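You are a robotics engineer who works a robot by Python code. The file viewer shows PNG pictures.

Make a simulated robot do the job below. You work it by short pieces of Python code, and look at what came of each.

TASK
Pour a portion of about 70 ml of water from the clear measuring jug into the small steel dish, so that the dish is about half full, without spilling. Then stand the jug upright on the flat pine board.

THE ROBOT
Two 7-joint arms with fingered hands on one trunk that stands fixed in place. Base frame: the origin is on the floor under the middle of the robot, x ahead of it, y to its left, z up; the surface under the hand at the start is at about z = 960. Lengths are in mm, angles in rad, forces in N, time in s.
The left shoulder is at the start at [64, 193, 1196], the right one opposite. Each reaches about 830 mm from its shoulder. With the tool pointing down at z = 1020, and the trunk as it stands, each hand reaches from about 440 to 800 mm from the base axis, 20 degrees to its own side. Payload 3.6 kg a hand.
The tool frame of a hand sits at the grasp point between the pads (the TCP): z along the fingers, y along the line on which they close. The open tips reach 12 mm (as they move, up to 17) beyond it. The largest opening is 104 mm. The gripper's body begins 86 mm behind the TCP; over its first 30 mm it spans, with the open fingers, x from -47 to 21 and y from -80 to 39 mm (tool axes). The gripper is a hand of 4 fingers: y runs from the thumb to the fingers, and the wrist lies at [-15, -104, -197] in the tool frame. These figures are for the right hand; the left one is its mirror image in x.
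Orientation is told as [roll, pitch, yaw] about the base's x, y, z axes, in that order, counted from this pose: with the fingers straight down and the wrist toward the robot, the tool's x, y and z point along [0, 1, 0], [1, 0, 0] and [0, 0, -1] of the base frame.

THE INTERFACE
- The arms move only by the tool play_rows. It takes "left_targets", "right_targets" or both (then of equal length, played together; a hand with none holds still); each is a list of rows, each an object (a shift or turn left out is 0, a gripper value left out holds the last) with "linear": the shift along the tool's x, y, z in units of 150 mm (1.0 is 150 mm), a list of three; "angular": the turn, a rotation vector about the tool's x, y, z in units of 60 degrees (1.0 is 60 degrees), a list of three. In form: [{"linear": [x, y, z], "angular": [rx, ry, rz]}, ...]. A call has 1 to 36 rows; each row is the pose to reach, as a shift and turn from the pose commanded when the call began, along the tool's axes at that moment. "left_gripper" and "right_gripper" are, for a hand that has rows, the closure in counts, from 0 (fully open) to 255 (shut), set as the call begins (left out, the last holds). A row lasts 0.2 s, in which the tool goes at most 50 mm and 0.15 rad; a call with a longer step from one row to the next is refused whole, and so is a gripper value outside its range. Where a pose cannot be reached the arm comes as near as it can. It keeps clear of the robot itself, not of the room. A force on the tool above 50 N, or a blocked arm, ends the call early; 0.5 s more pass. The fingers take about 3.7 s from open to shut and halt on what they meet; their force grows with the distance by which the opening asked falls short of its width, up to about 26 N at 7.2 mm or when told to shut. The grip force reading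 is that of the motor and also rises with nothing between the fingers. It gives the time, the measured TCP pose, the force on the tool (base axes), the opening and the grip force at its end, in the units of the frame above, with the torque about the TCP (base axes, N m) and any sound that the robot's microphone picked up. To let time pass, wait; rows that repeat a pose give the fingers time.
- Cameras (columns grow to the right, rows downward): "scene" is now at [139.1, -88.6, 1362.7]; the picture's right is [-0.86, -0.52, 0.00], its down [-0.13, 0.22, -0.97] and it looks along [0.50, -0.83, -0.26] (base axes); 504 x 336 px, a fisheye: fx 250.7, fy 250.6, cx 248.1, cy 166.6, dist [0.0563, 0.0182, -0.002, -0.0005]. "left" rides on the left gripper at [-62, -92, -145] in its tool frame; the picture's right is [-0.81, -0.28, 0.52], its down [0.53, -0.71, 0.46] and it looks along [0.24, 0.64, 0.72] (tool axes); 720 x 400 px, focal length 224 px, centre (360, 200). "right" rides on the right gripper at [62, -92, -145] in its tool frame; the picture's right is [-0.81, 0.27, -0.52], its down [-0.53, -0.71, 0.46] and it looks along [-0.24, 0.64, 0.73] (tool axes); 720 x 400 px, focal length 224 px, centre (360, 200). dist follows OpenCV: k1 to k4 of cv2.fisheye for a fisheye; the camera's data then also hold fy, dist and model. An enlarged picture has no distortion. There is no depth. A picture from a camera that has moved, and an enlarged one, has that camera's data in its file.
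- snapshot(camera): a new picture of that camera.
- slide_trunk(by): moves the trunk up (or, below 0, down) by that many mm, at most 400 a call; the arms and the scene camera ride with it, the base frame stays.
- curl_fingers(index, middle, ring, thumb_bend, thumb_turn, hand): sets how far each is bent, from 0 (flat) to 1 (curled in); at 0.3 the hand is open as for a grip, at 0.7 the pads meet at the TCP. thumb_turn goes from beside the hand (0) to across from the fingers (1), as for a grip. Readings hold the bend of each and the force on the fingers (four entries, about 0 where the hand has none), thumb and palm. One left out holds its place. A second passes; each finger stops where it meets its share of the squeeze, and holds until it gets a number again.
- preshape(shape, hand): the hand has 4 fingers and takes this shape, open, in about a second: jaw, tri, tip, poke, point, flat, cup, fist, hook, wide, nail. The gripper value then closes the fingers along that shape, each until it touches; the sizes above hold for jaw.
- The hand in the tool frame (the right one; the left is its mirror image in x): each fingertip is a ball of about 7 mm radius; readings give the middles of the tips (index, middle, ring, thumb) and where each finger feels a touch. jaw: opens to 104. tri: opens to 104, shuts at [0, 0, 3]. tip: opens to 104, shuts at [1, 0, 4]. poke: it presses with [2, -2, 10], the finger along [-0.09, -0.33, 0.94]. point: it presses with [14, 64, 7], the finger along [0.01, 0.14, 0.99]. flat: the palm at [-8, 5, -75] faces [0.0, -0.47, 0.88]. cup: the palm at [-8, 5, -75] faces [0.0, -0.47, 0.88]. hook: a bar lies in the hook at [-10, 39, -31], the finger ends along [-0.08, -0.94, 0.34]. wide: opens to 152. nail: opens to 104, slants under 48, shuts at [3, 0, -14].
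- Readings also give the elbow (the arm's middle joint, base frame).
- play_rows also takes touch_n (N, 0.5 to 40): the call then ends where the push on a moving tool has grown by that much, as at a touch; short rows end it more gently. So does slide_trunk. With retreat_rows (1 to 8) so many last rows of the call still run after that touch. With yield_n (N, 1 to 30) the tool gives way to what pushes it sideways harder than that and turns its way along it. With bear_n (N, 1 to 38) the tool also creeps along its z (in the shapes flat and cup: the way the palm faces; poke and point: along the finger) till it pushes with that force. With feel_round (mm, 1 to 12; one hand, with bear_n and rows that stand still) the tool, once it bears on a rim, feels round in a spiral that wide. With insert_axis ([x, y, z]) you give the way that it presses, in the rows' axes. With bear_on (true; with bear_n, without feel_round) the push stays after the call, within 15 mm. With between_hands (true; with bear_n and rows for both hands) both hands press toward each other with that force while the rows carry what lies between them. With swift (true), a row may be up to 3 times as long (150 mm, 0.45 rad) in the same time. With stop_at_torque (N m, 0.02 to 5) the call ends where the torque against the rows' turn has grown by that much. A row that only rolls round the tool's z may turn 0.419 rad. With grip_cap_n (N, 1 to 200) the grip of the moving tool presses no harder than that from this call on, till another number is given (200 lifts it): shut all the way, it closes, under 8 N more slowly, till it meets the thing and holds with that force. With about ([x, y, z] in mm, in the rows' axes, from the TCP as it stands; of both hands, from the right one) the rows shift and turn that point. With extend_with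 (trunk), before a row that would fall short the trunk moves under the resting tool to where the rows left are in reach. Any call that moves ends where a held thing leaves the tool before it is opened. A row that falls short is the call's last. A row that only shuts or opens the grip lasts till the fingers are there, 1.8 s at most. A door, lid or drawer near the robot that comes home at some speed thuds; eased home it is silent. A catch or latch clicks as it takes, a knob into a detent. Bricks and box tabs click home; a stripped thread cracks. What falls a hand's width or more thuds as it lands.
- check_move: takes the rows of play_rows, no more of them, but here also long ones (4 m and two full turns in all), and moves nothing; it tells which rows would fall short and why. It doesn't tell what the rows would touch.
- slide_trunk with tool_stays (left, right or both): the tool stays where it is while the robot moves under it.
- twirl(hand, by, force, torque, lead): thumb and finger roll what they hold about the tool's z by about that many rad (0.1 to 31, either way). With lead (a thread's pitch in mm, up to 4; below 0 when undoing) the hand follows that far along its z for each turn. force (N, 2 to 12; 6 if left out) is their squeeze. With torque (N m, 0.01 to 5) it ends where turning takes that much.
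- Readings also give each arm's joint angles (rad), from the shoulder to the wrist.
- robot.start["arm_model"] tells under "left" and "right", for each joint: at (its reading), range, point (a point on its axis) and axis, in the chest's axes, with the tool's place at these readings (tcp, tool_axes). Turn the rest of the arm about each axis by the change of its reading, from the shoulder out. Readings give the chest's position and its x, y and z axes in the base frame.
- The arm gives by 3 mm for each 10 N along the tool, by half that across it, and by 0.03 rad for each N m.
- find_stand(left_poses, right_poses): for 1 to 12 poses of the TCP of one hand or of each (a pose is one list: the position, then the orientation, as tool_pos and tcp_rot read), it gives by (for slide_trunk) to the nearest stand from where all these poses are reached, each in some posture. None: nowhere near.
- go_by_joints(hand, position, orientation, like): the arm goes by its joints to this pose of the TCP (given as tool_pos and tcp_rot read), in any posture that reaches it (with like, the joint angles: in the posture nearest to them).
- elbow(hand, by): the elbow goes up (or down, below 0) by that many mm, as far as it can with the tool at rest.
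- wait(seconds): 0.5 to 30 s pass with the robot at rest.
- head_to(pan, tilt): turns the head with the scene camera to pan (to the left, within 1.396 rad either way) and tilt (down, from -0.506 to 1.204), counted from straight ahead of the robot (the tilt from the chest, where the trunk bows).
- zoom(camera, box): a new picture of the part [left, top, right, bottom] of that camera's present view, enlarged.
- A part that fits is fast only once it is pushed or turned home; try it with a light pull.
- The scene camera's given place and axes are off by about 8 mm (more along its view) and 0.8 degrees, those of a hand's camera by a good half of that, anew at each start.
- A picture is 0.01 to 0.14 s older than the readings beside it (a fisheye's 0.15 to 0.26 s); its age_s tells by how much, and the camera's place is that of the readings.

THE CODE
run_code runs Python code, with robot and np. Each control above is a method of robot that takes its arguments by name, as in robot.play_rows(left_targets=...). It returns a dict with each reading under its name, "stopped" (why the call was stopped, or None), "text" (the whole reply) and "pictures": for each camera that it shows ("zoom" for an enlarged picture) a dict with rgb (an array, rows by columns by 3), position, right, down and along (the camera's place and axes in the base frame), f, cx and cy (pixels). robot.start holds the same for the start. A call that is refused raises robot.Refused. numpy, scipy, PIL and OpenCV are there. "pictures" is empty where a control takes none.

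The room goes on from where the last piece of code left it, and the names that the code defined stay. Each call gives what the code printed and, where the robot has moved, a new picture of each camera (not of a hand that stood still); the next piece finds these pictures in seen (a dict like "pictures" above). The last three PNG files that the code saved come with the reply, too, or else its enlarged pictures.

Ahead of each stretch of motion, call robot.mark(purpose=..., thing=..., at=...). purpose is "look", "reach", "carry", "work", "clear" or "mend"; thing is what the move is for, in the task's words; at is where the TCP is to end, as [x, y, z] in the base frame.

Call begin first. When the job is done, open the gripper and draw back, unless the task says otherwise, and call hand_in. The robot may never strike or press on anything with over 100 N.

Request:
begin()

```text
The code runs in /workdir/runs/start0.
time: 0.0
left_tool_pos: [480.6, -58.7, 1264.4]
left_tcp_rot: [0.001, 0.0, 0.0]
left_force: [-0.2, 0.0, 0.0]
left_torque: [0.03, 0.03, 0.02]
left_finger_gap: 103.8
left_grip_force: 0.0
left_shape: jaw
left_bend: [0.3, 0.3, 0.3, 0.3, 0.97]
left_finger forces: [0.1, 0.0, 0.0, 0.0, 0.0, 0.0]
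left_fingertips: [[-6.0, 58.2, 2.7], [10.9, 59.4, 3.7], [29.1, 60.4, 0.5], [0.1, -58.9, 2.3]]
left_joint angles: [2.532, 0.185, -1.323, 1.532, -1.712, 1.785, -1.827]
left_elbow: [332.2, 220.7, 1355.5]
right_tool_pos: [316.5, -403.9, 1211.6]
right_tcp_rot: [-0.002, -0.003, 0.0]
right_force: [0.7, -0.4, 0.3]
right_torque: [-0.03, 0.0, 0.04]
right_finger_gap: 104.1
right_grip_force: 0.1
right_shape: jaw
right_bend: [0.3, 0.3, 0.3, 0.3, 0.97]
right_finger forces: [0.0, 0.0, 0.1, 0.1, 0.1, 0.1]
right_fingertips: [[6.5, 57.6, 3.1], [-11.2, 58.7, 4.4], [-27.7, 59.0, -0.1], [0.2, -58.8, 1.4]]
right_joint angles: [-0.023, 1.421, 1.449, 2.126, 1.689, -1.881, 0.426]
right_elbow: [57.2, -507.5, 1178.4]
trunk travel left (down, up): [-428.0, 108.0]
chest position: [46.8, 0.3, 1206.6]
chest axes: [[0.9011, 0.0, -0.4336], [0.0, 1.0, 0.0], [0.4336, 0.0, 0.9011]]
head pan, tilt: [-1.026, 0.258]
at 0 s; pictures: scene, right, left
```

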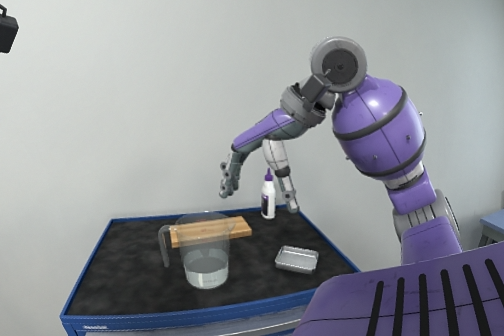

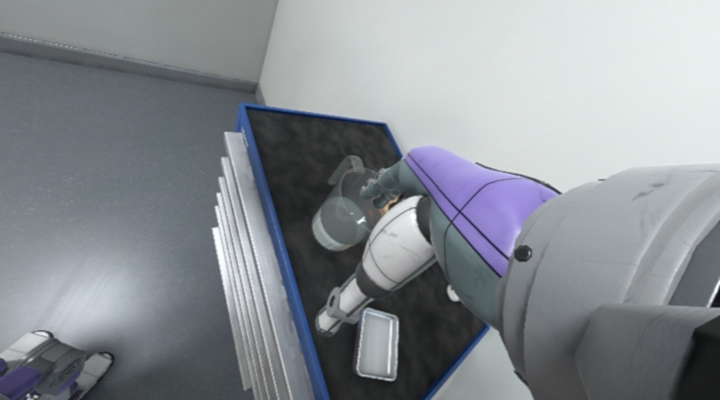

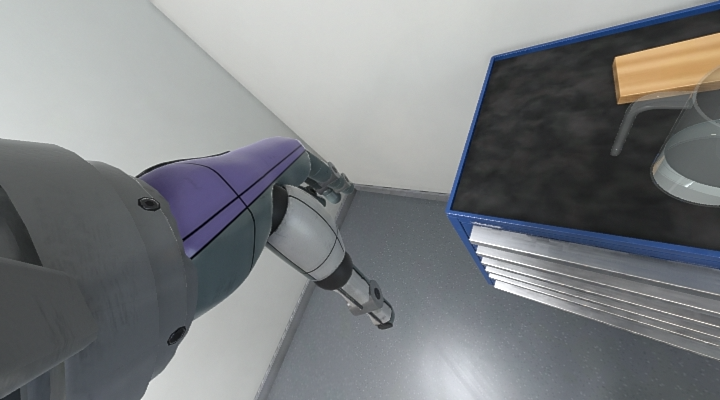

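```python
import numpy as np, json
from PIL import Image
s=robot.start
print(s.keys())
for k,p in s['pictures'].items():
    print(k,{a:(b if a!='rgb' else b.shape) for a,b in p.items()})
print(json.dumps(s['arm_model'],default=lambda o:o.tolist() if hasattr(o,'tolist') else str(o)))
z1=robot.zoom(camera='scene',box=[140,190,270,300])
z2=robot.zoom(camera='scene',box=[250,220,340,290])
z3=robot.zoom(camera='scene',box=[50,150,370,336])
for z in (z1,z2,z3):
    p=z['pictures']['zoom']; print({a:(b if a!='rgb' else b.shape) for a,b in p.items()})
```

```text
dict_keys(['stopped', 'text', 'time', 'left_tool_pos', 'left_tcp_rot', 'left_force', 'left_torque', 'left_finger_gap', 'left_grip_force', 'left_shape', 'left_bend', 'left_finger forces', 'left_fingertips', 'left_joint angles', 'left_elbow', 'right_tool_pos', 'right_tcp_rot', 'right_force', 'right_torque', 'right_finger_gap', 'right_grip_force', 'right_shape', 'right_bend', 'right_finger forces', 'right_fingertips', 'right_joint angles', 'right_elbow', 'trunk travel left (down, up)', 'chest position', 'chest axes', 'head pan, tilt', 'pictures', 'arm_model'])
scene {'position': array([ 139.1,  -88.6, 1362.7]), 'right': array([-0.8558, -0.5173,  0.    ]), 'down': array([-0.1324,  0.2191, -0.9667]), 'along': array([ 0.5001, -0.8273, -0.256 ]), 'f': 250.7, 'cx': 248.1, 'cy': 166.6, 'fy': 250.6, 'dist': array([ 0.0563,  0.0182, -0.002 , -0.0005]), 'model': 'fisheye', 'age_s': 0.242, 'rgb': (336, 504, 3)}
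right {'position': array([ 224.6, -341.9, 1356.1]), 'right': array([ 0.2752, -0.8099,  0.518 ]), 'down': array([-0.7127, -0.5335, -0.4555]), 'along': array([ 0.6452, -0.2439, -0.724 ]), 'f': 224.0, 'cx': 360.0, 'cy': 200.0, 'age_s': 0.046, 'rgb': (400, 720, 3)}
left {'position': array([ 390.6, -120.6, 1408.3]), 'right': array([-0.2751, -0.811 , -0.5163]), 'down': array([-0.7141,  0.5319, -0.4551]), 'along': array([ 0.6437,  0.2435, -0.7255]), 'f': 224.0, 'cx': 360.0, 'cy': 200.0, 'age_s': 0.031, 'rgb': (400, 720, 3)}
{"left": {"at": [2.53282, 0.1857, -1.32366, 1.53222, -1.71217, 1.78617, -1.82649], "range": [[-1.15192, 2.96706], [-0.40143, 2.56563], [-2.56563, 2.56563], [0.03491, 2.51327], [-2.86234, 2.86234], [-2.00713, 2.00713], [-3.00197, 3.00197]], "point": [[20.0, 124.6, 0.0], [20.0, 192.6, 0.0], [72.6, 209.9, 75.5], [192.5, 222.4, 259.9], [201.9, 141.8, 312.4], [186.9, -43.3, 374.6], [235.8, -43.3, 349.3]], "axis": [[0.0, -1.0, 0.0], [-0.8204, 0.0, 0.5718], [-0.562, -0.1847, -0.8063], [0.8213, -0.2404, -0.5174], [0.0765, 0.9451, -0.3177], [0.444, 0.253, 0.8596], [-0.8885, 0.0, 0.4589]], "slides": [false, false, false, false, false, false, false], "tcp": [366.5, -58.3, 242.1], "tool_axes": [[0.0, 1.0, -0.0001], [0.9012, 0.0, 0.4334], [0.4334, -0.0001, -0.9012]]}, "right": {"at": [-0.02304, 1.42087, 1.44897, 2.12529, 1.68948, -1.88216, 0.42586], "range": [[-1.15192, 2.96706], [-0.40143, 2.56563], [-2.56563, 2.56563], [0.03491, 2.51327], [-2.86234, 2.86234], [-2.00713, 2.00713], [-3.00197, 3.00197]], "point": [[20.0, -124.6, 0.0], [20.0, -192.6, 0.0], [19.7, -285.2, -14.0], [23.1, -505.4, -18.1], [36.7, -495.9, 77.1], [61.0, -418.6, 255.4], [109.9, -418.6, 230.3]], "axis": [[0.0, -1.0, 0.0], [-0.9997, 0.0, 0.0229], [-0.0034, -0.9888, -0.1494], [-0.9896, -0.0182, 0.143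], [0.1243, 0.3945, 0.9104], [0.1896, -0.9101, 0.3685], [0.889, -0.0002, -0.4578]], "slides": [false, false, false, false, false, false, false], "tcp": [240.8, -403.7, 123.1], "tool_axes": [[-0.0005, 1.0, -0.0013], [0.9007, 0.001, 0.4345], [0.4345, -0.001, -0.9007]]}}
{'position': array([ 139.1,  -88.6, 1362.7]), 'right': array([-0.8558, -0.5173,  0.    ]), 'down': array([-0.1324,  0.2191, -0.9667]), 'along': array([ 0.5001, -0.8273, -0.256 ]), 'f': 854.6, 'cx': 422.6, 'cy': -49.2, 'age_s': 0.242, 'rgb': (504, 504, 3)}
{'position': array([ 139.1,  -88.6, 1362.7]), 'right': array([-0.8558, -0.5173,  0.    ]), 'down': array([-0.1324,  0.2191, -0.9667]), 'along': array([ 0.5001, -0.8273, -0.256 ]), 'f': 1256.5, 'cx': -10.0, 'cy': -229.0, 'age_s': 0.242, 'rgb': (504, 504, 3)}
{'position': array([ 139.1,  -88.6, 1362.7]), 'right': array([-0.8558, -0.5173,  0.    ]), 'down': array([-0.1324,  0.2191, -0.9667]), 'along': array([ 0.5001, -0.8273, -0.256 ]), 'f': 293.4, 'cx': 327.9, 'cy': 123.2, 'age_s': 0.242, 'rgb': (504, 504, 3)}
at 0 s; pictures: 002_zoom.png, 003_zoom.png, 004_zoom.png
```

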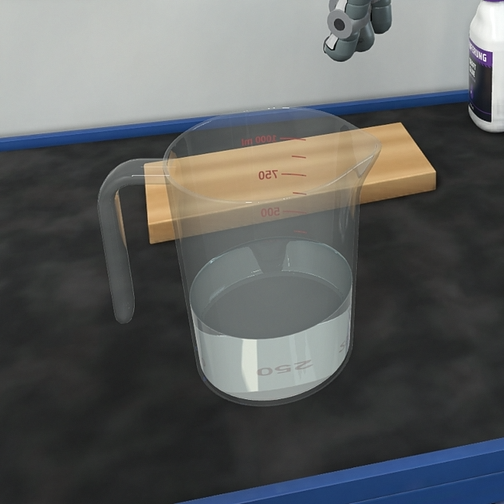

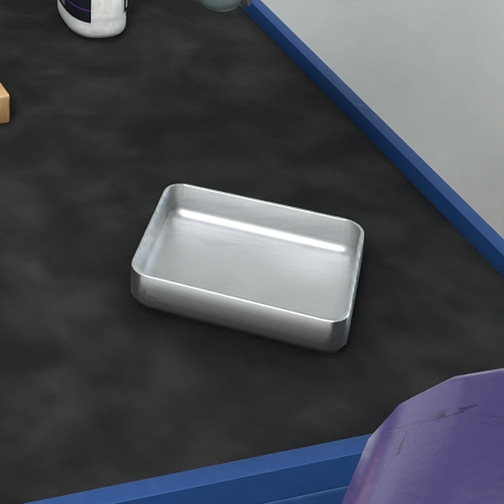

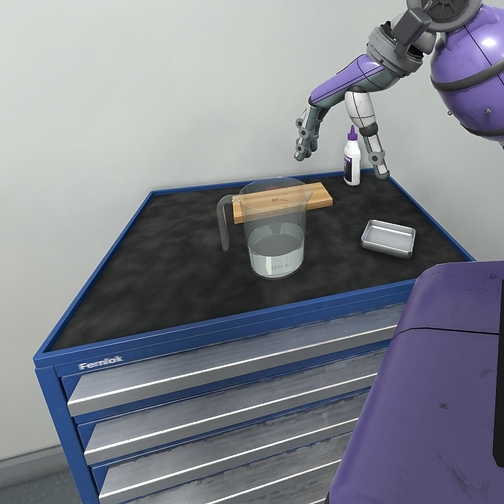

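```python
P={}
P['s1']=z1['pictures']['zoom'];P['s2']=z2['pictures']['zoom'];P['s3']=z3['pictures']['zoom']
def Z(name,cam,box):
    z=robot.zoom(camera=cam,box=box); p=z['pictures']['zoom']; P[name]=p
    print(name,{a:(b if a!='rgb' else b.shape) for a,b in p.items()})
    return p
Z('r1','right',[290,140,410,260]);Z('r2','right',[330,295,430,395]);Z('l1','left',[580,30,720,220])
```

```text
r1 {'position': array([ 224.6, -341.9, 1356.1]), 'right': array([ 0.2752, -0.8099,  0.518 ]), 'down': array([-0.7127, -0.5335, -0.4555]), 'along': array([ 0.6452, -0.2439, -0.724 ]), 'f': 746.7, 'cx': 393.3, 'cy': 200.0, 'age_s': 0.046, 'rgb': (400, 720, 3)}
r2 {'position': array([ 224.6, -341.9, 1356.1]), 'right': array([ 0.2752, -0.8099,  0.518 ]), 'down': array([-0.7127, -0.5335, -0.4555]), 'along': array([ 0.6452, -0.2439, -0.724 ]), 'f': 896.0, 'cx': 280.0, 'cy': -380.0, 'age_s': 0.046, 'rgb': (400, 720, 3)}
l1 {'position': array([ 390.6, -120.6, 1408.3]), 'right': array([-0.2751, -0.811 , -0.5163]), 'down': array([-0.7141,  0.5319, -0.4551]), 'along': array([ 0.6437,  0.2435, -0.7255]), 'f': 471.6, 'cx': -37.9, 'cy': 357.9, 'age_s': 0.031, 'rgb': (400, 720, 3)}
at 0 s; pictures: 005_zoom.png, 006_zoom.png, 007_zoom.png
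```

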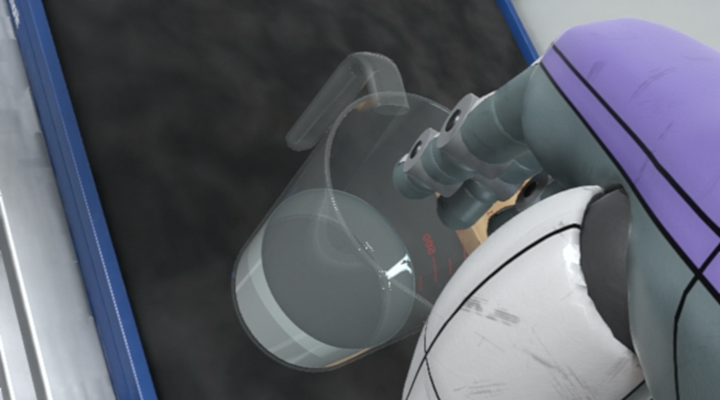

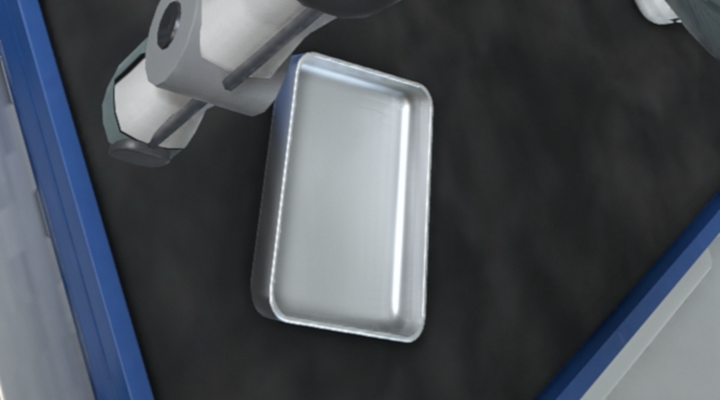

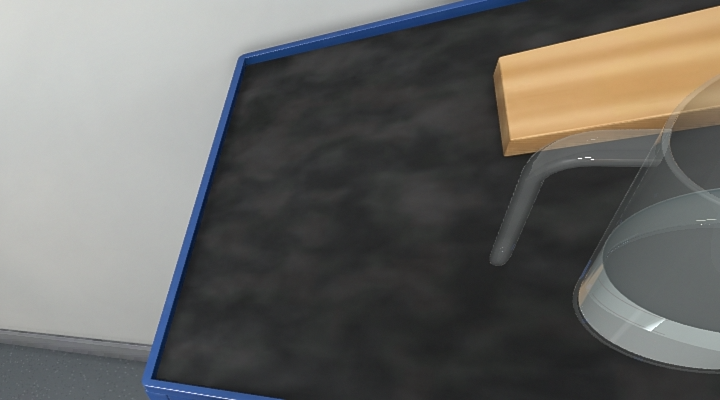

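```python
import cv2
for k,p in s['pictures'].items(): P[k+'0']=p
def ray(p,u,v):
    if p.get('model')=='fisheye':
        K=np.array([[p['f'],0,p['cx']],[0,p['fy'],p['cy']],[0,0,1]])
        x,y=cv2.fisheye.undistortPoints(np.array([[[u,v]]],float),K,np.array(p['dist'],float))[0,0]
    else:
        x=(u-p['cx'])/p['f'];y=(v-p['cy'])/p['f']
    d=np.array(p['along'])+x*np.array(p['right'])+y*np.array(p['down'])
    return np.array(p['position'],float),d/np.linalg.norm(d)
def onz(p,u,v,z):
    o,d=ray(p,u,v);return o+d*(z-o[2])/d[2]
def tri(*obs):
    A=np.zeros((3,3));b=np.zeros(3);R=[]
    for n,u,v in obs:
        o,d=ray(P[n],u,v);M=np.eye(3)-np.outer(d,d);A+=M;b+=M@o;R.append((o,M))
    x=np.linalg.solve(A,b)
    return x.round(1),[round(float(np.linalg.norm(M@(x-o))),1) for o,M in R]
def proj(p,X):
    X=np.atleast_2d(X)-np.array(p['position'])
    c=np.stack([X@p['right'],X@p['down'],X@p['along']],1)
    if p.get('model')=='fisheye':
        K=np.array([[p['f'],0,p['cx']],[0,p['fy'],p['cy']],[0,0,1]])
        return cv2.fisheye.projectPoints(c[None].astype(float),np.zeros(3),np.zeros(3),K,np.array(p['dist'],float))[0][0]
    return np.stack([p['cx']+p['f']*c[:,0]/c[:,2],p['cy']+p['f']*c[:,1]/c[:,2]],1)
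np.set_printoptions(suppress=True,precision=3,linewidth=150)
print('handle tip',tri(('s1',124,316),('r1',298,141),('l1',499,259)))
print('handle bend',tri(('s1',112,183),('r1',364,66),('l1',541,160)))
print('handle root',tri(('s1',166,170),('l1',662,147)))
print('dish corners', tri(('s2',131,269),('r2',304,52)), tri(('s2',171,184),('r2',432,88)), tri(('s2',364,224),('r2',420,341)), tri(('s2',348,320),('r2',271,316)))
print('board', tri(('s1',145,164),('l1',499,58)),tri(('s1',148,226),('l1',510,141)),tri(('s1',150,243),('l1',504,157)))
print('table corners',tri(('s3',151,192),('l1',241,56),('right0',386,123)),tri(('s3',34,357),('l1',143,384),('right0',239,104)))
for z in (950,955,960):
    print(z,onz(P['s1'],275,405,z),onz(P['s1'],436,190,z),onz(P['s1'],150,243,z),onz(P['s2'],95,38,z))
```

```text
handle tip (array([ 552. , -392.3,  990.2]), [3.4, 3.9, 3.3])
handle bend (array([ 554.7, -394.7, 1079.9]), [6.6, 8.8, 5.7])
handle root (array([ 527.1, -417.4, 1091.5]), [1.7, 1.7])
dish corners (array([ 341.5, -543.4,  998.5]), [2.0, 2.0]) (array([ 351.3, -609.7, 1002.2]), [2.7, 2.7]) (array([ 260.6, -623.1, 1003.2]), [4.4, 4.4]) (array([ 249.6, -557.7,  999.2]), [4.5, 4.5])
board (array([ 729.4, -564.1,  967.2]), [3.6, 3.6]) (array([ 649. , -497.1,  966.8]), [2.6, 2.6]) (array([ 646.9, -495.3,  952.4]), [3.1, 3.1])
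table corners (array([ 945.5, -464.7,  965.7]), [4.2, 4.3, 6.0]) (array([ 618.8, -138.4,  966.5]), [2.9, 3.5, 5.9])
950 [ 448.735 -421.809  950.   ] [ 491.488 -695.283  950.   ] [ 651.212 -501.898  950.   ] [ 497.269 -825.572  950.   ]
955 [ 444.984 -417.772  955.   ] [ 487.219 -687.933  955.   ] [ 645.008 -496.891  955.   ] [ 492.929 -816.643  955.   ]
960 [ 441.233 -413.735  960.   ] [ 482.95  -680.583  960.   ] [ 638.804 -491.883  960.   ] [ 488.59  -807.714  960.   ]
at 0 s; pictures: none, as the robot has not moved
```

```python
Z('s4','scene',[150,200,210,275]);Z('s5','scene',[175,200,245,260]);Z('s6','scene',[175,240,240,295])
```

```text
s4 {'position': array([ 139.1,  -88.6, 1362.7]), 'right': array([-0.856, -0.517,  0.   ]), 'down': array([-0.132,  0.219, -0.967]), 'along': array([ 0.5  , -0.827, -0.256]), 'f': 1473.1, 'cx': 682.9, 'cy': -199.1, 'age_s': 0.242, 'rgb': (504, 504, 3)}
s5 {'position': array([ 139.1,  -88.6, 1362.7]), 'right': array([-0.856, -0.517,  0.   ]), 'down': array([-0.132,  0.219, -0.967]), 'along': array([ 0.5  , -0.827, -0.256]), 'f': 1689.7, 'cx': 525.2, 'cy': -197.1, 'age_s': 0.242, 'rgb': (504, 504, 3)}
s6 {'position': array([ 139.1,  -88.6, 1362.7]), 'right': array([-0.856, -0.517,  0.   ]), 'down': array([-0.132,  0.219, -0.967]), 'along': array([ 0.5  , -0.827, -0.256]), 'f': 1743.8, 'cx': 561.6, 'cy': -503.8, 'age_s': 0.242, 'rgb': (504, 504, 3)}
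at 0 s; pictures: 008_zoom.png, 009_zoom.png, 010_zoom.png
```

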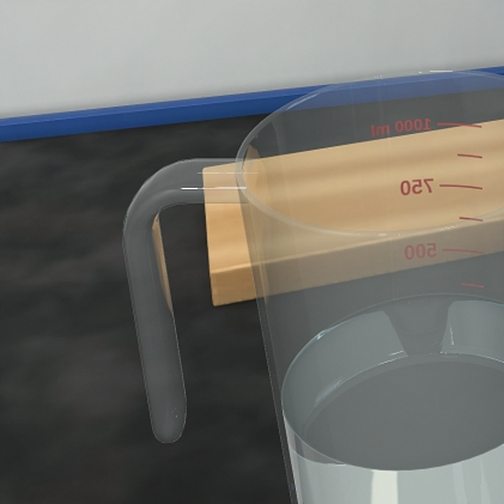

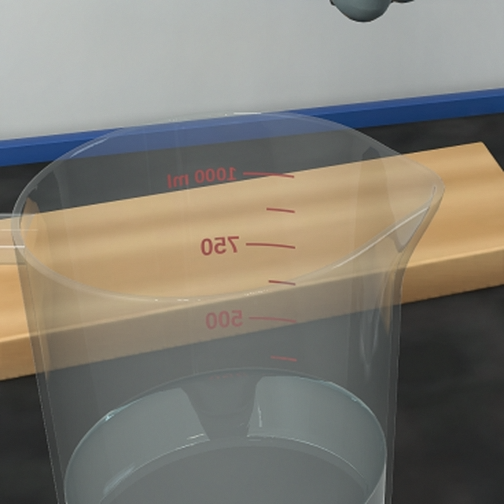

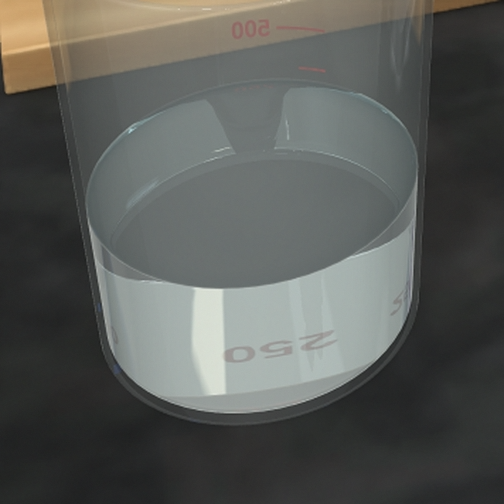

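```python
Z('r3','right',[320,148,380,200]);Z('r4','right',[305,185,380,258]);Z('l2','left',[600,80,720,210])
```

```text
r3 {'position': array([ 224.6, -341.9, 1356.1]), 'right': array([ 0.275, -0.81 ,  0.518]), 'down': array([-0.713, -0.533, -0.456]), 'along': array([ 0.645, -0.244, -0.724]), 'f': 1723.1, 'cx': 436.9, 'cy': 400.0, 'age_s': 0.046, 'rgb': (400, 720, 3)}
r4 {'position': array([ 224.6, -341.9, 1356.1]), 'right': array([ 0.275, -0.81 ,  0.518]), 'down': array([-0.713, -0.533, -0.456]), 'along': array([ 0.645, -0.244, -0.724]), 'f': 1227.4, 'cx': 455.9, 'cy': 82.2, 'age_s': 0.046, 'rgb': (400, 720, 3)}
l2 {'position': array([ 390.6, -120.6, 1408.3]), 'right': array([-0.275, -0.811, -0.516]), 'down': array([-0.714,  0.532, -0.455]), 'along': array([ 0.644,  0.243, -0.726]), 'f': 689.2, 'cx': -387.7, 'cy': 369.2, 'age_s': 0.031, 'rgb': (400, 720, 3)}
at 0 s; pictures: 011_zoom.png, 012_zoom.png, 013_zoom.png
```

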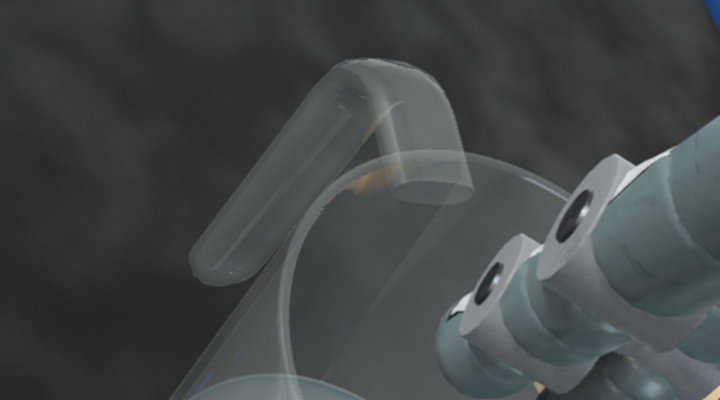

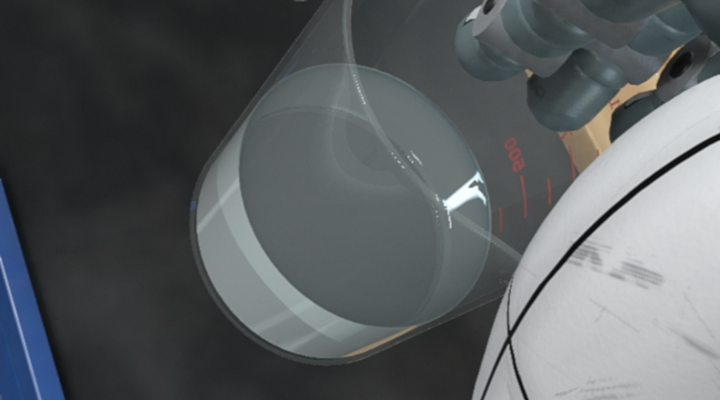

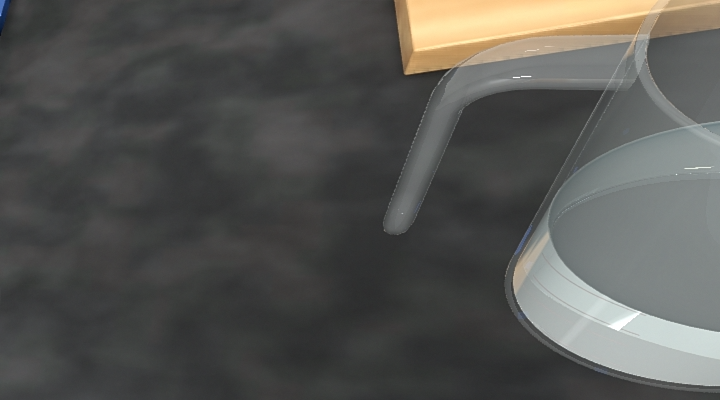

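```python
Z('s7','scene',[205,140,310,225]);Z('r5','right',[300,160,410,345]);Z('l3','left',[290,140,410,340])
def Rrpy(r):
    from scipy.spatial.transform import Rotation as Rot
    R0=np.array([[0,1,0],[1,0,0],[0,0,-1]],float).T
    return Rot.from_euler('xyz',r).as_matrix()@R0
for h,n in (('right','s7'),('right','r5'),('left','l3')):
    T=np.array(s[h+'_tool_pos'])+np.array(s[h+'_fingertips'])@Rrpy(s[h+'_tcp_rot']).T
    uv=proj(P[n],T);print(n,uv)
    im=P[n]['rgb'].copy()
    for t,q in zip(T,uv):
        r=7*P[n]['f']/((t-P[n]['position'])@P[n]['along'])
        cv2.circle(im,(int(q[0]),int(q[1])),int(r),(255,0,0),1)
    Image.fromarray(im).save(n+'_o.png')
```

```text
s7 {'position': array([ 139.1,  -88.6, 1362.7]), 'right': array([-0.856, -0.517,  0.   ]), 'down': array([-0.132,  0.219, -0.967]), 'along': array([ 0.5  , -0.827, -0.256]), 'f': 1169.8, 'cx': 205.6, 'cy': 174.2, 'age_s': 0.242, 'rgb': (504, 504, 3)}
r5 {'position': array([ 224.6, -341.9, 1356.1]), 'right': array([ 0.275, -0.81 ,  0.518]), 'down': array([-0.713, -0.533, -0.456]), 'along': array([ 0.645, -0.244, -0.724]), 'f': 484.3, 'cx': 370.8, 'cy': 86.5, 'age_s': 0.046, 'rgb': (400, 720, 3)}
l3 {'position': array([ 390.6, -120.6, 1408.3]), 'right': array([-0.275, -0.811, -0.516]), 'down': array([-0.714,  0.532, -0.455]), 'along': array([ 0.644,  0.243, -0.726]), 'f': 448.0, 'cx': 380.0, 'cy': 120.0, 'age_s': 0.031, 'rgb': (400, 720, 3)}
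s7 [[ 88.247 316.401]
 [114.952 303.575]
 [139.549 278.537]
 [405.954 378.95 ]]
r5 [[392.53   64.64 ]
 [422.37   85.301]
 [456.34   99.445]
 [314.59  345.067]]
l3 [[358.337 100.5  ]
 [331.457 118.389]
 [298.62  133.429]
 [432.812 365.304]]
at 0 s; pictures: s7_o.png, r5_o.png, l3_o.png
```

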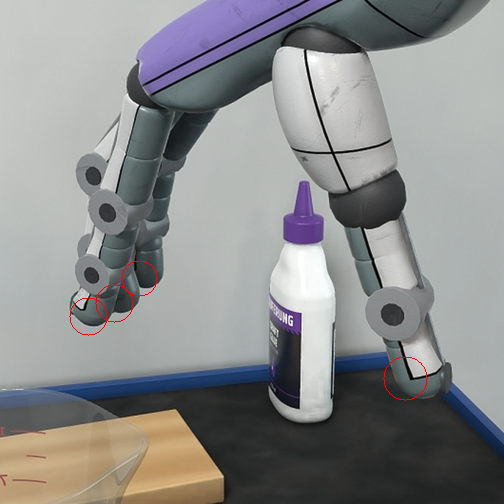

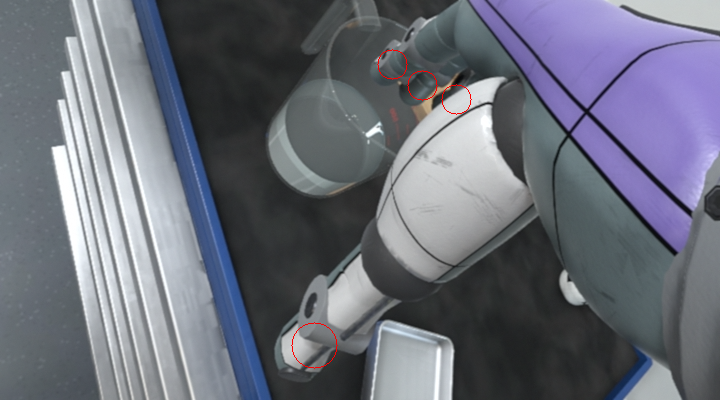

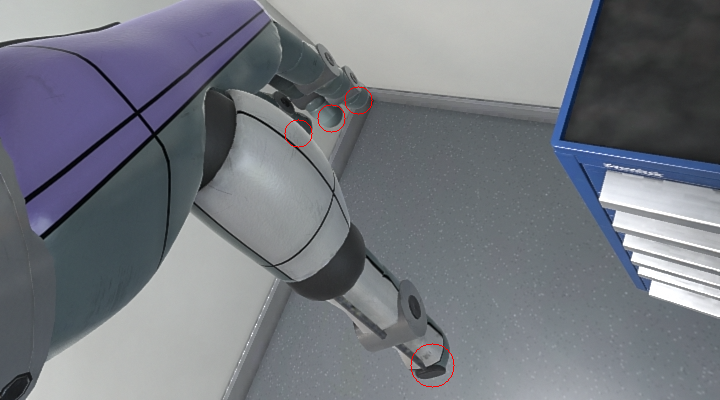

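```python
def mont(names,fn):
    ims=[]
    for n in names:
        im=P[n]['rgb']
        if im.shape[1]==720: im=im[:,160:560]
        c=np.zeros((504,im.shape[1],3),np.uint8);c[:im.shape[0]]=im;ims.append(c)
    Image.fromarray(np.concatenate(ims,1)).save(fn)
Z('sa','scene',[45,295,95,336]);Z('ra','right',[215,80,275,140]);Z('la','left',[420,185,480,245])
```

```text
sa {'position': array([ 139.1,  -88.6, 1362.7]), 'right': array([-0.856, -0.517,  0.   ]), 'down': array([-0.132,  0.219, -0.967]), 'along': array([ 0.5  , -0.827, -0.256]), 'f': 1194.1, 'cx': 1386.1, 'cy': -696.5, 'age_s': 0.242, 'rgb': (504, 504, 3)}
ra {'position': array([ 224.6, -341.9, 1356.1]), 'right': array([ 0.275, -0.81 ,  0.518]), 'down': array([-0.713, -0.533, -0.456]), 'along': array([ 0.645, -0.244, -0.724]), 'f': 1493.4, 'cx': 1126.7, 'cy': 800.0, 'age_s': 0.046, 'rgb': (400, 720, 3)}
la {'position': array([ 390.6, -120.6, 1408.3]), 'right': array([-0.275, -0.811, -0.516]), 'down': array([-0.714,  0.532, -0.455]), 'along': array([ 0.644,  0.243, -0.726]), 'f': 1493.4, 'cx': -240.0, 'cy': 100.0, 'age_s': 0.031, 'rgb': (400, 720, 3)}
at 0 s; pictures: 017_zoom.png, 018_zoom.png, 019_zoom.png
```

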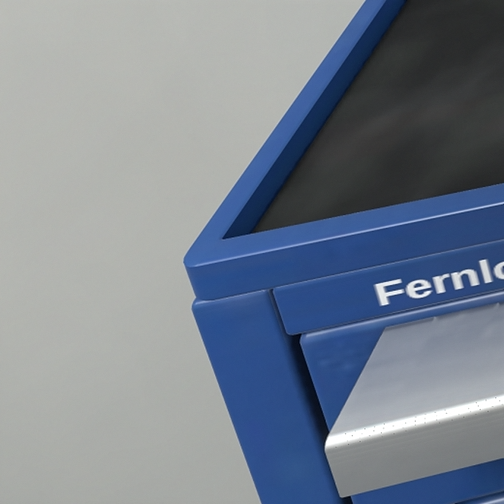

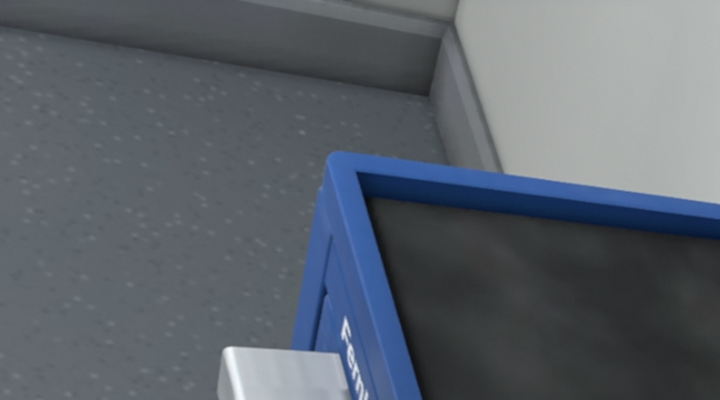

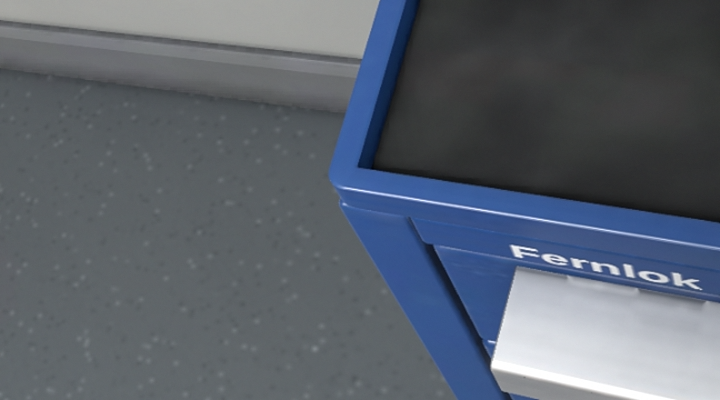

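```python
Z('sb','scene',[90,200,135,240]);Z('rb','right',[355,95,415,155]);Z('lb','left',[465,30,525,90])
```

```text
sb {'position': array([ 139.1,  -88.6, 1362.7]), 'right': array([-0.856, -0.517,  0.   ]), 'down': array([-0.132,  0.219, -0.967]), 'along': array([ 0.5  , -0.827, -0.256]), 'f': 1880.1, 'cx': 1386.7, 'cy': -199.1, 'age_s': 0.242, 'rgb': (504, 504, 3)}
rb {'position': array([ 224.6, -341.9, 1356.1]), 'right': array([ 0.275, -0.81 ,  0.518]), 'down': array([-0.713, -0.533, -0.456]), 'along': array([ 0.645, -0.244, -0.724]), 'f': 1493.4, 'cx': 193.3, 'cy': 700.0, 'age_s': 0.046, 'rgb': (400, 720, 3)}
lb {'position': array([ 390.6, -120.6, 1408.3]), 'right': array([-0.275, -0.811, -0.516]), 'down': array([-0.714,  0.532, -0.455]), 'along': array([ 0.644,  0.243, -0.726]), 'f': 1493.4, 'cx': -540.0, 'cy': 1133.3, 'age_s': 0.031, 'rgb': (400, 720, 3)}
at 0 s; pictures: 020_zoom.png, 021_zoom.png, 022_zoom.png
```

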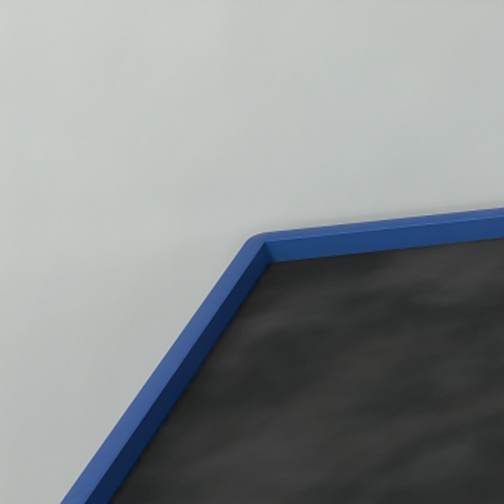

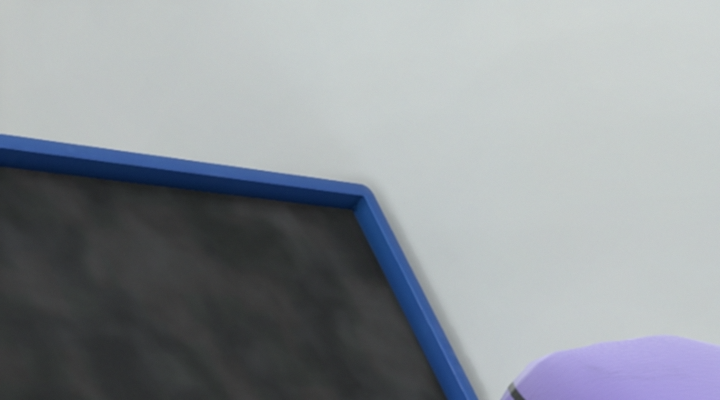

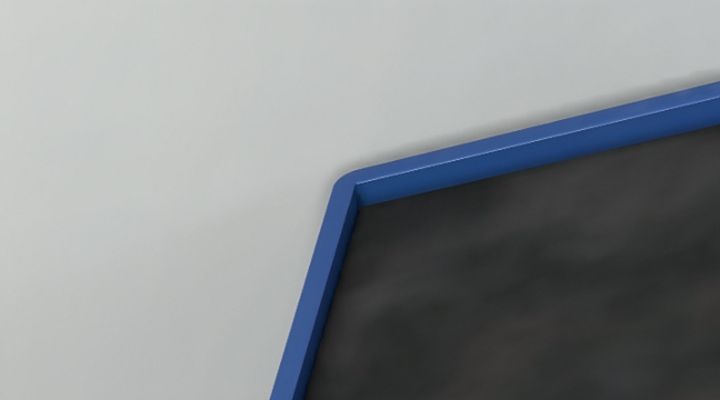

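```python
from scipy.optimize import least_squares
from scipy.spatial.transform import Rotation as Rot
def corr(p,e):
    B=np.stack([p['right'],p['down'],p['along']],1)
    B2=B@Rot.from_rotvec(e[3:]).as_matrix()
    q=dict(p);q['position']=np.array(p['position'])+B@e[:3];q['right'],q['down'],q['along']=B2.T
    return q
init=dict(zt=960,zr=972,ax=618,ay=-150,bx=935,by=-465,jx=480,jy=-460,rb=52,rr=56,jz=1100,wz=1002,wr=50,
 hx=552,hy=-392,hz=990,dx=300,dy=-585,dyaw=0.15,dl=50,dw=35,dz=985,p1x=729,p1y=-564,p2x=649,p2y=-497,p3x=485,p3y=-680,pz=975,sx=425,sy=-500,sz=1100)
keys=list(init)
rimpts={'s5':[(13,220),(20,183),(60,150),(120,126),(200,113),(280,115),(25,248),(60,277),(120,296),(200,302),(270,296)],
 'r3':[(285,375),(280,310),(292,240),(330,188),(380,158),(440,149),(500,160),(560,187)],
 'l2':[(655,5),(638,40),(640,70),(660,107),(700,139)]}
basepts={'s6':[(104,360),(130,395),(180,419),(240,426),(310,416),(370,387),(410,345)],
 'r4':[(192,205),(192,250),(215,305),(260,347),(320,365),(360,361)],
 'l2':[(505,280),(515,318),(560,357),(630,382),(700,391)]}
wpts={'s6':[(86,207),(100,160),(160,106),(260,79),(350,92),(405,132),(417,175),(385,230),(320,268),(230,287),(150,278),(100,243)],
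 'r4':[(240,170),(258,100),(330,64),(410,87),(470,150),(491,225),(465,300),(395,327),(320,305),(262,245)],
 'l2':[(551,220),(580,172),(650,138),(710,124),(575,277),(640,315),(710,331)]}
dishedge={('s2','far'):[(200,187),(270,203),(340,218)],('s2','near'):[(160,281),(240,300),(320,320)],('s2','px'):[(138,248),(160,201)],('s2','mx'):[(362,250),(353,300)],
 ('r2','far'):[(433,120),(429,220),(425,315)],('r2','near'):[(296,80),(283,190),(271,290)],('r2','px'):[(330,56),(410,81)],('r2','mx'):[(300,324),(395,340)]}
def unpack(x):
    E={'s':x[0:6],'r':x[6:12],'l':x[12:18]};v=dict(zip(keys,x[18:]));return E,v
def circ(c,r,z,n=720):
    a=np.linspace(0,2*np.pi,n);return np.stack([c[0]+r*np.cos(a),c[1]+r*np.sin(a),np.full(n,z)],1)
def curved(p,X,pts):
    uv=proj(p,X);out=[]
    for q in pts:
        i=min(np.argmin(((uv-q)**2).sum(1)),len(uv)-2);t=uv[i+1]-uv[i];t/=np.linalg.norm(t);d=np.array(q)-uv[i];out.append(t[0]*d[1]-t[1]*d[0])
    return np.array(out)
TR=np.array(s['right_tool_pos'])+np.array(s['right_fingertips'])@Rrpy(s['right_tcp_rot']).T
TL=np.array(s['left_tool_pos'])+np.array(s['left_fingertips'])@Rrpy(s['left_tcp_rot']).T
def res(x,verbose=False):
    E,v=unpack(x);C=lambda n:corr(P[n],E[n[0]]);r=[]
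    r+=list(E['s']/np.array([5,5,8,.009,.009,.009]))
    for k in 'rl': r+=list(E[k]/np.array([3,3,4,.005,.005,.005]))
    def pt(X,obs,sig=1.5):
        for n,u,w in obs:
            d=(proj(C(n),np.array(X,float))[0]-(u,w))
            if verbose: print(n,d)
            r.extend(d/sig)
    pt([v['ax'],v['ay'],v['zr']],[('sa',222,239),('ra',356,171),('la',358,167)])
    pt([v['ax'],v['ay'],v['zt']],[('la',373,169)],8)
    pt([v['bx'],v['by'],v['zr']],[('sb',266,240),('rb',364,196),('lb',356,184)])
    pt([v['bx'],v['by'],v['zt']],[('sb',271,263),('rb',355,209),('lb',359,207)])
    pt([v['hx'],v['hy'],v['hz']],[('s4',168,430),('r3',222,263),('l2',398,222)],3)
    pt([v['p1x'],v['p1y'],v['pz']],[('s4',203,168),('l1',499,58)])
    pt([v['p2x'],v['p2y'],v['pz']],[('s4',210,271),('l2',413,50)],2)
    pt([v['p2x'],v['p2y'],v['zt']],[('s4',213,306),('l2',405,74)],2)
    pt([v['p3x'],v['p3y'],v['pz']],[('s1',436,171),('s7',223,474)],2)
    pt([v['p3x'],v['p3y'],v['zt']],[('s1',436,190)],2)
    pt(TR[0],[('s7',89,316),('r5',386,68)],3);pt(TR[1],[('s7',116,303),('r5',415,90)],3)
    pt(TL[0],[('l3',357,100)],3);pt(TL[1],[('l3',331,119)],3)
    c=(v['jx'],v['jy'])
    for D,R,z in ((rimpts,v['rr'],v['jz']),(basepts,v['rb'],v['zt']+1),(wpts,v['wr'],v['wz'])):
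        for n,pts in D.items():
            d=curved(C(n),circ(c,R,z),pts)
            if verbose: print(n,d)
            r.extend(d/2)
    ex=np.array([np.cos(v['dyaw']),np.sin(v['dyaw']),0]);ey=np.array([-ex[1],ex[0],0]);o=np.array([v['dx'],v['dy'],v['dz']])
    t=np.linspace(-60,60,3)[:,None]
    L={'far':o-ey*v['dw']+t*ex,'near':o+ey*v['dw']+t*ex,'px':o+ex*v['dl']+t*ey,'mx':o-ex*v['dl']+t*ey}
    for (n,k),pts in dishedge.items():
        d=curved(C(n),L[k],pts)
        if verbose: print(n,k,d)
        r.extend(d/1.5)
    return np.array(r)
x0=np.r_[np.zeros(18),[init[k] for k in keys]]
sc=np.r_[np.tile([1,1,1,.002,.002,.002],3),[.01 if k=='dyaw' else 1 for k in keys]]
sol=least_squares(res,x0,x_scale=sc,loss='soft_l1',diff_step=None)
E,V=unpack(sol.x);print(E);print({k:round(float(a),2) for k,a in V.items()});res(sol.x,True);print(sol.cost)
```

```text
{'s': array([-0.085, -1.209,  6.037, -0.007, -0.001,  0.003]), 'r': array([  2.718,  -3.827, -10.02 ,  -0.005,   0.003,  -0.003]), 'l': array([ 0.968,  0.456, -9.041, -0.002,  0.001,  0.013])}
{'zt': 964.88, 'zr': 974.73, 'ax': 612.24, 'ay': -148.32, 'bx': 921.62, 'by': -462.93, 'jx': 468.55, 'jy': -445.69, 'rb': 49.96, 'rr': 59.51, 'jz': 1109.29, 'wz': 1014.84, 'wr': 50.77, 'hx': 544.53, 'hy': -390.8, 'hz': 999.11, 'dx': 305.63, 'dy': -601.61, 'dyaw': 0.16, 'dl': 49.62, 'dw': 39.42, 'dz': 984.54, 'p1x': 705.2, 'p1y': -546.74, 'p2x': 629.8, 'p2y': -484.45, 'p3x': 478.17, 'p3y': -668.59, 'pz': 982.98, 'sx': 468.31, 'sy': -588.07, 'sz': 1077.37}
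sa [-0.758 -0.802]
ra [0.274 0.134]
la [0.566 0.481]
la [-7.189 11.536]
sb [0.221 0.877]
rb [0.891 0.044]
lb [0.676 0.018]
sb [-1.065 -1.192]
rb [-1.642  0.283]
lb [-0.203 -0.279]
s4 [ 0.316 -5.219]
r3 [-3.019  2.401]
l2 [-2.146 -1.605]
s4 [-0.042  0.101]
l1 [ 0.042 -0.124]
s4 [ 0.169 -0.261]
l2 [ 0.546 -0.078]
s4 [ 0.663 -0.24 ]
l2 [-1.639  0.604]
s1 [-0.328 -0.438]
s7 [0.494 1.017]
s1 [-0.34  -0.855]
s7 [-0.436 -2.41 ]
r5 [-1.832  3.539]
s7 [-0.374 -2.686]
r5 [-2.186  1.172]
l3 [-0.373 -0.081]
l3 [ 0.044 -1.567]
s5 [-1.696  6.855  6.283  3.831  0.053 -2.798 -5.44  -3.461 -1.553  1.583  6.114]
r3 [ 2.662 -0.182  0.621 -1.911 -1.199 -0.044 -0.094 -0.144]
l2 [ 1.659  0.248 -1.84   0.276  2.662]
s6 [ 1.474  0.107 -1.838 -1.991  0.915  3.252  4.611]
r4 [-1.158 -0.063  0.756  0.355 -0.928  0.578]
l2 [-0.446 -0.333  0.162 -1.413 -3.152]
s6 [ 1.043  0.104  2.148  1.109 -1.834 -2.53  -0.104 -0.634 -2.266 -1.329  1.92   1.381]
r4 [-0.115  3.1    0.525 -1.39  -1.294 -0.419  1.996 -0.704 -0.628 -0.386]
l2 [-2.093 -0.55  -0.438  0.631  1.66   2.553 -0.432]
s2 far [ 0.582 -0.087  0.222]
s2 near [-0.71   0.169  0.079]
s2 px [ 0.087 -0.168]
s2 mx [-0.063 -0.514]
r2 far [ 0.125 -0.081 -0.476]
r2 near [-0.229  0.153  0.32 ]
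r2 px [ 0.538 -0.484]
r2 mx [0.126 0.302]
42.28559130272477
at 0 s; pictures: none, as the robot has not moved
```

```python
import inspect
def res2(x,verbose=False):
    r=res(x,verbose); r[24:26]=0; return r
sol=least_squares(res2,sol.x,x_scale=sc,loss='linear')
E,V=unpack(sol.x);print(E);print({k:round(float(a),2) for k,a in V.items()});res2(sol.x,True);print(sol.cost)
C=lambda n:corr(P[n],E[n[0]])
c=np.array([V['jx'],V['jy'],0]);hd=np.array([V['hx']-V['jx'],V['hy']-V['jy'],0]);print(np.linalg.norm(hd));hd/=np.linalg.norm(hd);print('handle dir',np.degrees(np.arctan2(hd[1],hd[0])))
hn=np.array([-hd[1],hd[0],0])
def onplane(p,u,v,o0,n):
    o,d=ray(p,u,v);return o+d*((o0-o)@n)/(d@n)
def jl(X): return np.array([(X-c)@hd,(X-c)@hn,X[2]-V['zt']])
print('spout on z',jl(onz(C('s5'),444,190,V['jz'])),'on plane',jl(onplane(C('s5'),444,190,c,hn)))
for n,pts in (('s4',[(168,443),(150,400),(186,400),(124,245),(158,235),(135,192),(200,158),(200,203),(240,180)]),('l2',[(395,235),(388,210),(416,218),(428,105),(462,110),(560,35),(560,88)])):
    for q in pts: print(n,q,jl(onplane(C(n),*q,c,hn)))
def oncone(p,u,v):
    o,d=ray(p,u,v);t=np.linspace(450,800,7000);X=o+t[:,None]*d
    R=V['rb']+(V['rr']-V['rb'])*(X[:,2]-V['zt'])/(V['jz']-V['zt'])
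    f=np.linalg.norm(X[:,:2]-c[:2],axis=1)-R;i=np.where(np.diff(np.sign(f)))[0];return X[i[-1]]
for m,q in ((1000,(270,173)),(875,(280,210)),(750,(270,244)),(625,(281,282)),(500,(272,318)),(375,(284,358))):
    print(m,jl(oncone(C('s5'),*q)))
```

```text
{'s': array([-0.108, -0.607,  6.494, -0.006, -0.002,  0.001]), 'r': array([ 3.25 , -3.887, -9.374, -0.005,  0.003, -0.006]), 'l': array([ 0.799,  0.314, -7.812, -0.003,  0.003,  0.01 ])}
{'zt': 963.4, 'zr': 973.14, 'ax': 612.63, 'ay': -148.66, 'bx': 923.07, 'by': -463.36, 'jx': 469.44, 'jy': -446.92, 'rb': 50.02, 'rr': 60.0, 'jz': 1108.4, 'wz': 1013.62, 'wr': 50.92, 'hx': 545.72, 'hy': -391.82, 'hz': 997.26, 'dx': 306.43, 'dy': -603.56, 'dyaw': 0.16, 'dl': 49.75, 'dw': 39.59, 'dz': 983.64, 'p1x': 706.83, 'p1y': -547.97, 'p2x': 631.1, 'p2y': -485.66, 'p3x': 479.89, 'p3y': -671.17, 'pz': 981.55, 'sx': -1653.85, 'sy': -3531.21, 'sz': 1808.91}
sa [-0.946 -0.973]
ra [ 0.211 -0.062]
la [0.718 0.782]
la [-7.214 11.685]
sb [0.155 0.859]
rb [0.875 0.315]
lb [0.813 0.104]
sb [-1.233 -1.45 ]
rb [-1.542  0.358]
lb [-0.174 -0.435]
s4 [ 0.15  -4.496]
r3 [-3.016  3.137]
l2 [-2.804 -1.291]
s4 [0.003 0.066]
l1 [-0.01 -0.08]
s4 [ 0.366 -0.329]
l2 [ 0.636 -0.047]
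s4 [ 0.768 -0.274]
l2 [-1.686  0.661]
s1 [-0.319 -0.451]
s7 [0.506 0.998]
s1 [-0.372 -0.877]
s7 [ 0.121 -3.155]
r5 [-2.866  3.324]
s7 [ 0.246 -3.325]
r5 [-3.167  1.091]
l3 [-0.979 -0.608]
l3 [-0.748 -2.055]
s5 [-2.116  6.093  5.454  3.027 -0.713 -3.61  -5.344 -3.146 -1.33   1.543  5.757]
r3 [ 2.089 -0.424  0.621 -1.886 -1.356 -0.434 -0.675 -0.865]
l2 [ 1.329  0.156 -1.71   0.49   2.773]
s6 [ 1.5    0.036 -2.015 -2.261  0.578  2.94   4.481]
r4 [-0.962  0.015  0.69   0.203 -1.038  0.588]
l2 [-0.629 -0.601 -0.102 -1.651 -3.337]
s6 [ 1.136  0.03   2.063  1.135 -1.78  -2.686 -0.507 -1.041 -2.482 -1.293  2.136  1.617]
r4 [ 0.085  3.453  0.746 -1.308 -1.283 -0.531  1.581 -1.288 -1.053 -0.492]
l2 [-2.039 -0.534 -0.367  0.769  1.686  2.481 -0.591]
s2 far [ 0.553 -0.066  0.292]
s2 near [-0.763  0.163  0.119]
s2 px [ 0.071 -0.223]
s2 mx [-0.047 -0.415]
r2 far [ 0.078 -0.093 -0.455]
r2 near [-0.227  0.173  0.356]
r2 px [ 0.586 -0.473]
r2 mx [0.149 0.209]
60.98814536395978
94.10238767530885
handle dir 35.8429758106608
spout on z [-70.954   2.765 145.005] on plane [-71.028   0.    143.529]
s4 (168, 443) [94.847  0.    26.333]
s4 (150, 400) [99.576  0.    45.163]
s4 (186, 400) [86.751 -0.    44.36 ]
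s4 (124, 245) [102.538   0.    109.414]
s4 (158, 235) [ 90.448  -0.    112.796]
s4 (135, 192) [ 96.732   0.    130.137]
s4 (200, 158) [ 73.341   0.    142.324]
s4 (200, 203) [ 74.845   0.    124.746]
s4 (240, 180) [ 60.322   0.    133.121]
l2 (395, 235) [91.739  0.    22.362]
l2 (388, 210) [98.195  0.    41.691]
l2 (416, 218) [87.886  0.    37.222]
l2 (428, 105) [101.345  -0.    112.463]
l2 (462, 110) [ 91.302  -0.    109.749]
l2 (560, 35) [ 77.527   0.    147.285]
l2 (560, 88) [ 69.864  -0.    121.682]
1000 [-12.663 -57.012 122.251]
875 [-15.66  -55.339 108.874]
750 [-11.695 -55.378  95.908]
625 [-15.054 -53.586  81.962]
500 [-11.379 -53.47   68.013]
375 [-15.1   -51.491  53.119]
at 0 s; pictures: none, as the robot has not moved
```

```python
Z('s8','scene',[205,70,345,225])
R0=Rrpy(s['right_tcp_rot']);p0=np.array(s['right_tool_pos'])
def overlay(n,curves,fn,scale=2,cam=None):
    p=cam or C(n);im=cv2.resize(P[n]['rgb'],None,fx=scale,fy=scale,interpolation=cv2.INTER_CUBIC)
    for X,col in curves:
        uv=proj(p,np.array(X,float))*scale
        if len(uv)==1: cv2.circle(im,tuple(int(a) for a in uv[0]),3,col,-1)
        else: cv2.polylines(im,[np.round(uv*16).astype(np.int32)],False,col,1,cv2.LINE_AA,4)
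    Image.fromarray(im).save(fn)
cur=[]
for y in range(-100,101,20): cur.append((p0+np.array([[0,y,-160],[0,y,20]])@R0.T,(255,255,0) if y==0 else (0,160,0)))
for z in range(-160,21,20): cur.append((p0+np.array([[0,-100,z],[0,100,z]])@R0.T,(255,255,0) if z==0 else (0,160,0)))
a=np.linspace(0,2*np.pi,100)
cur.append((p0+np.stack([0*a,54*np.cos(a),54*np.sin(a)],1)@R0.T,(255,0,0)))
overlay('s8',cur,'o.png',cam=P['s8'])
```

```text
s8 {'position': array([ 139.1,  -88.6, 1362.7]), 'right': array([-0.856, -0.517,  0.   ]), 'down': array([-0.132,  0.219, -0.967]), 'along': array([ 0.5  , -0.827, -0.256]), 'f': 755.4, 'cx': 161.0, 'cy': 317.1, 'age_s': 0.242, 'rgb': (504, 504, 3)}
at 0 s; pictures: o.png
```

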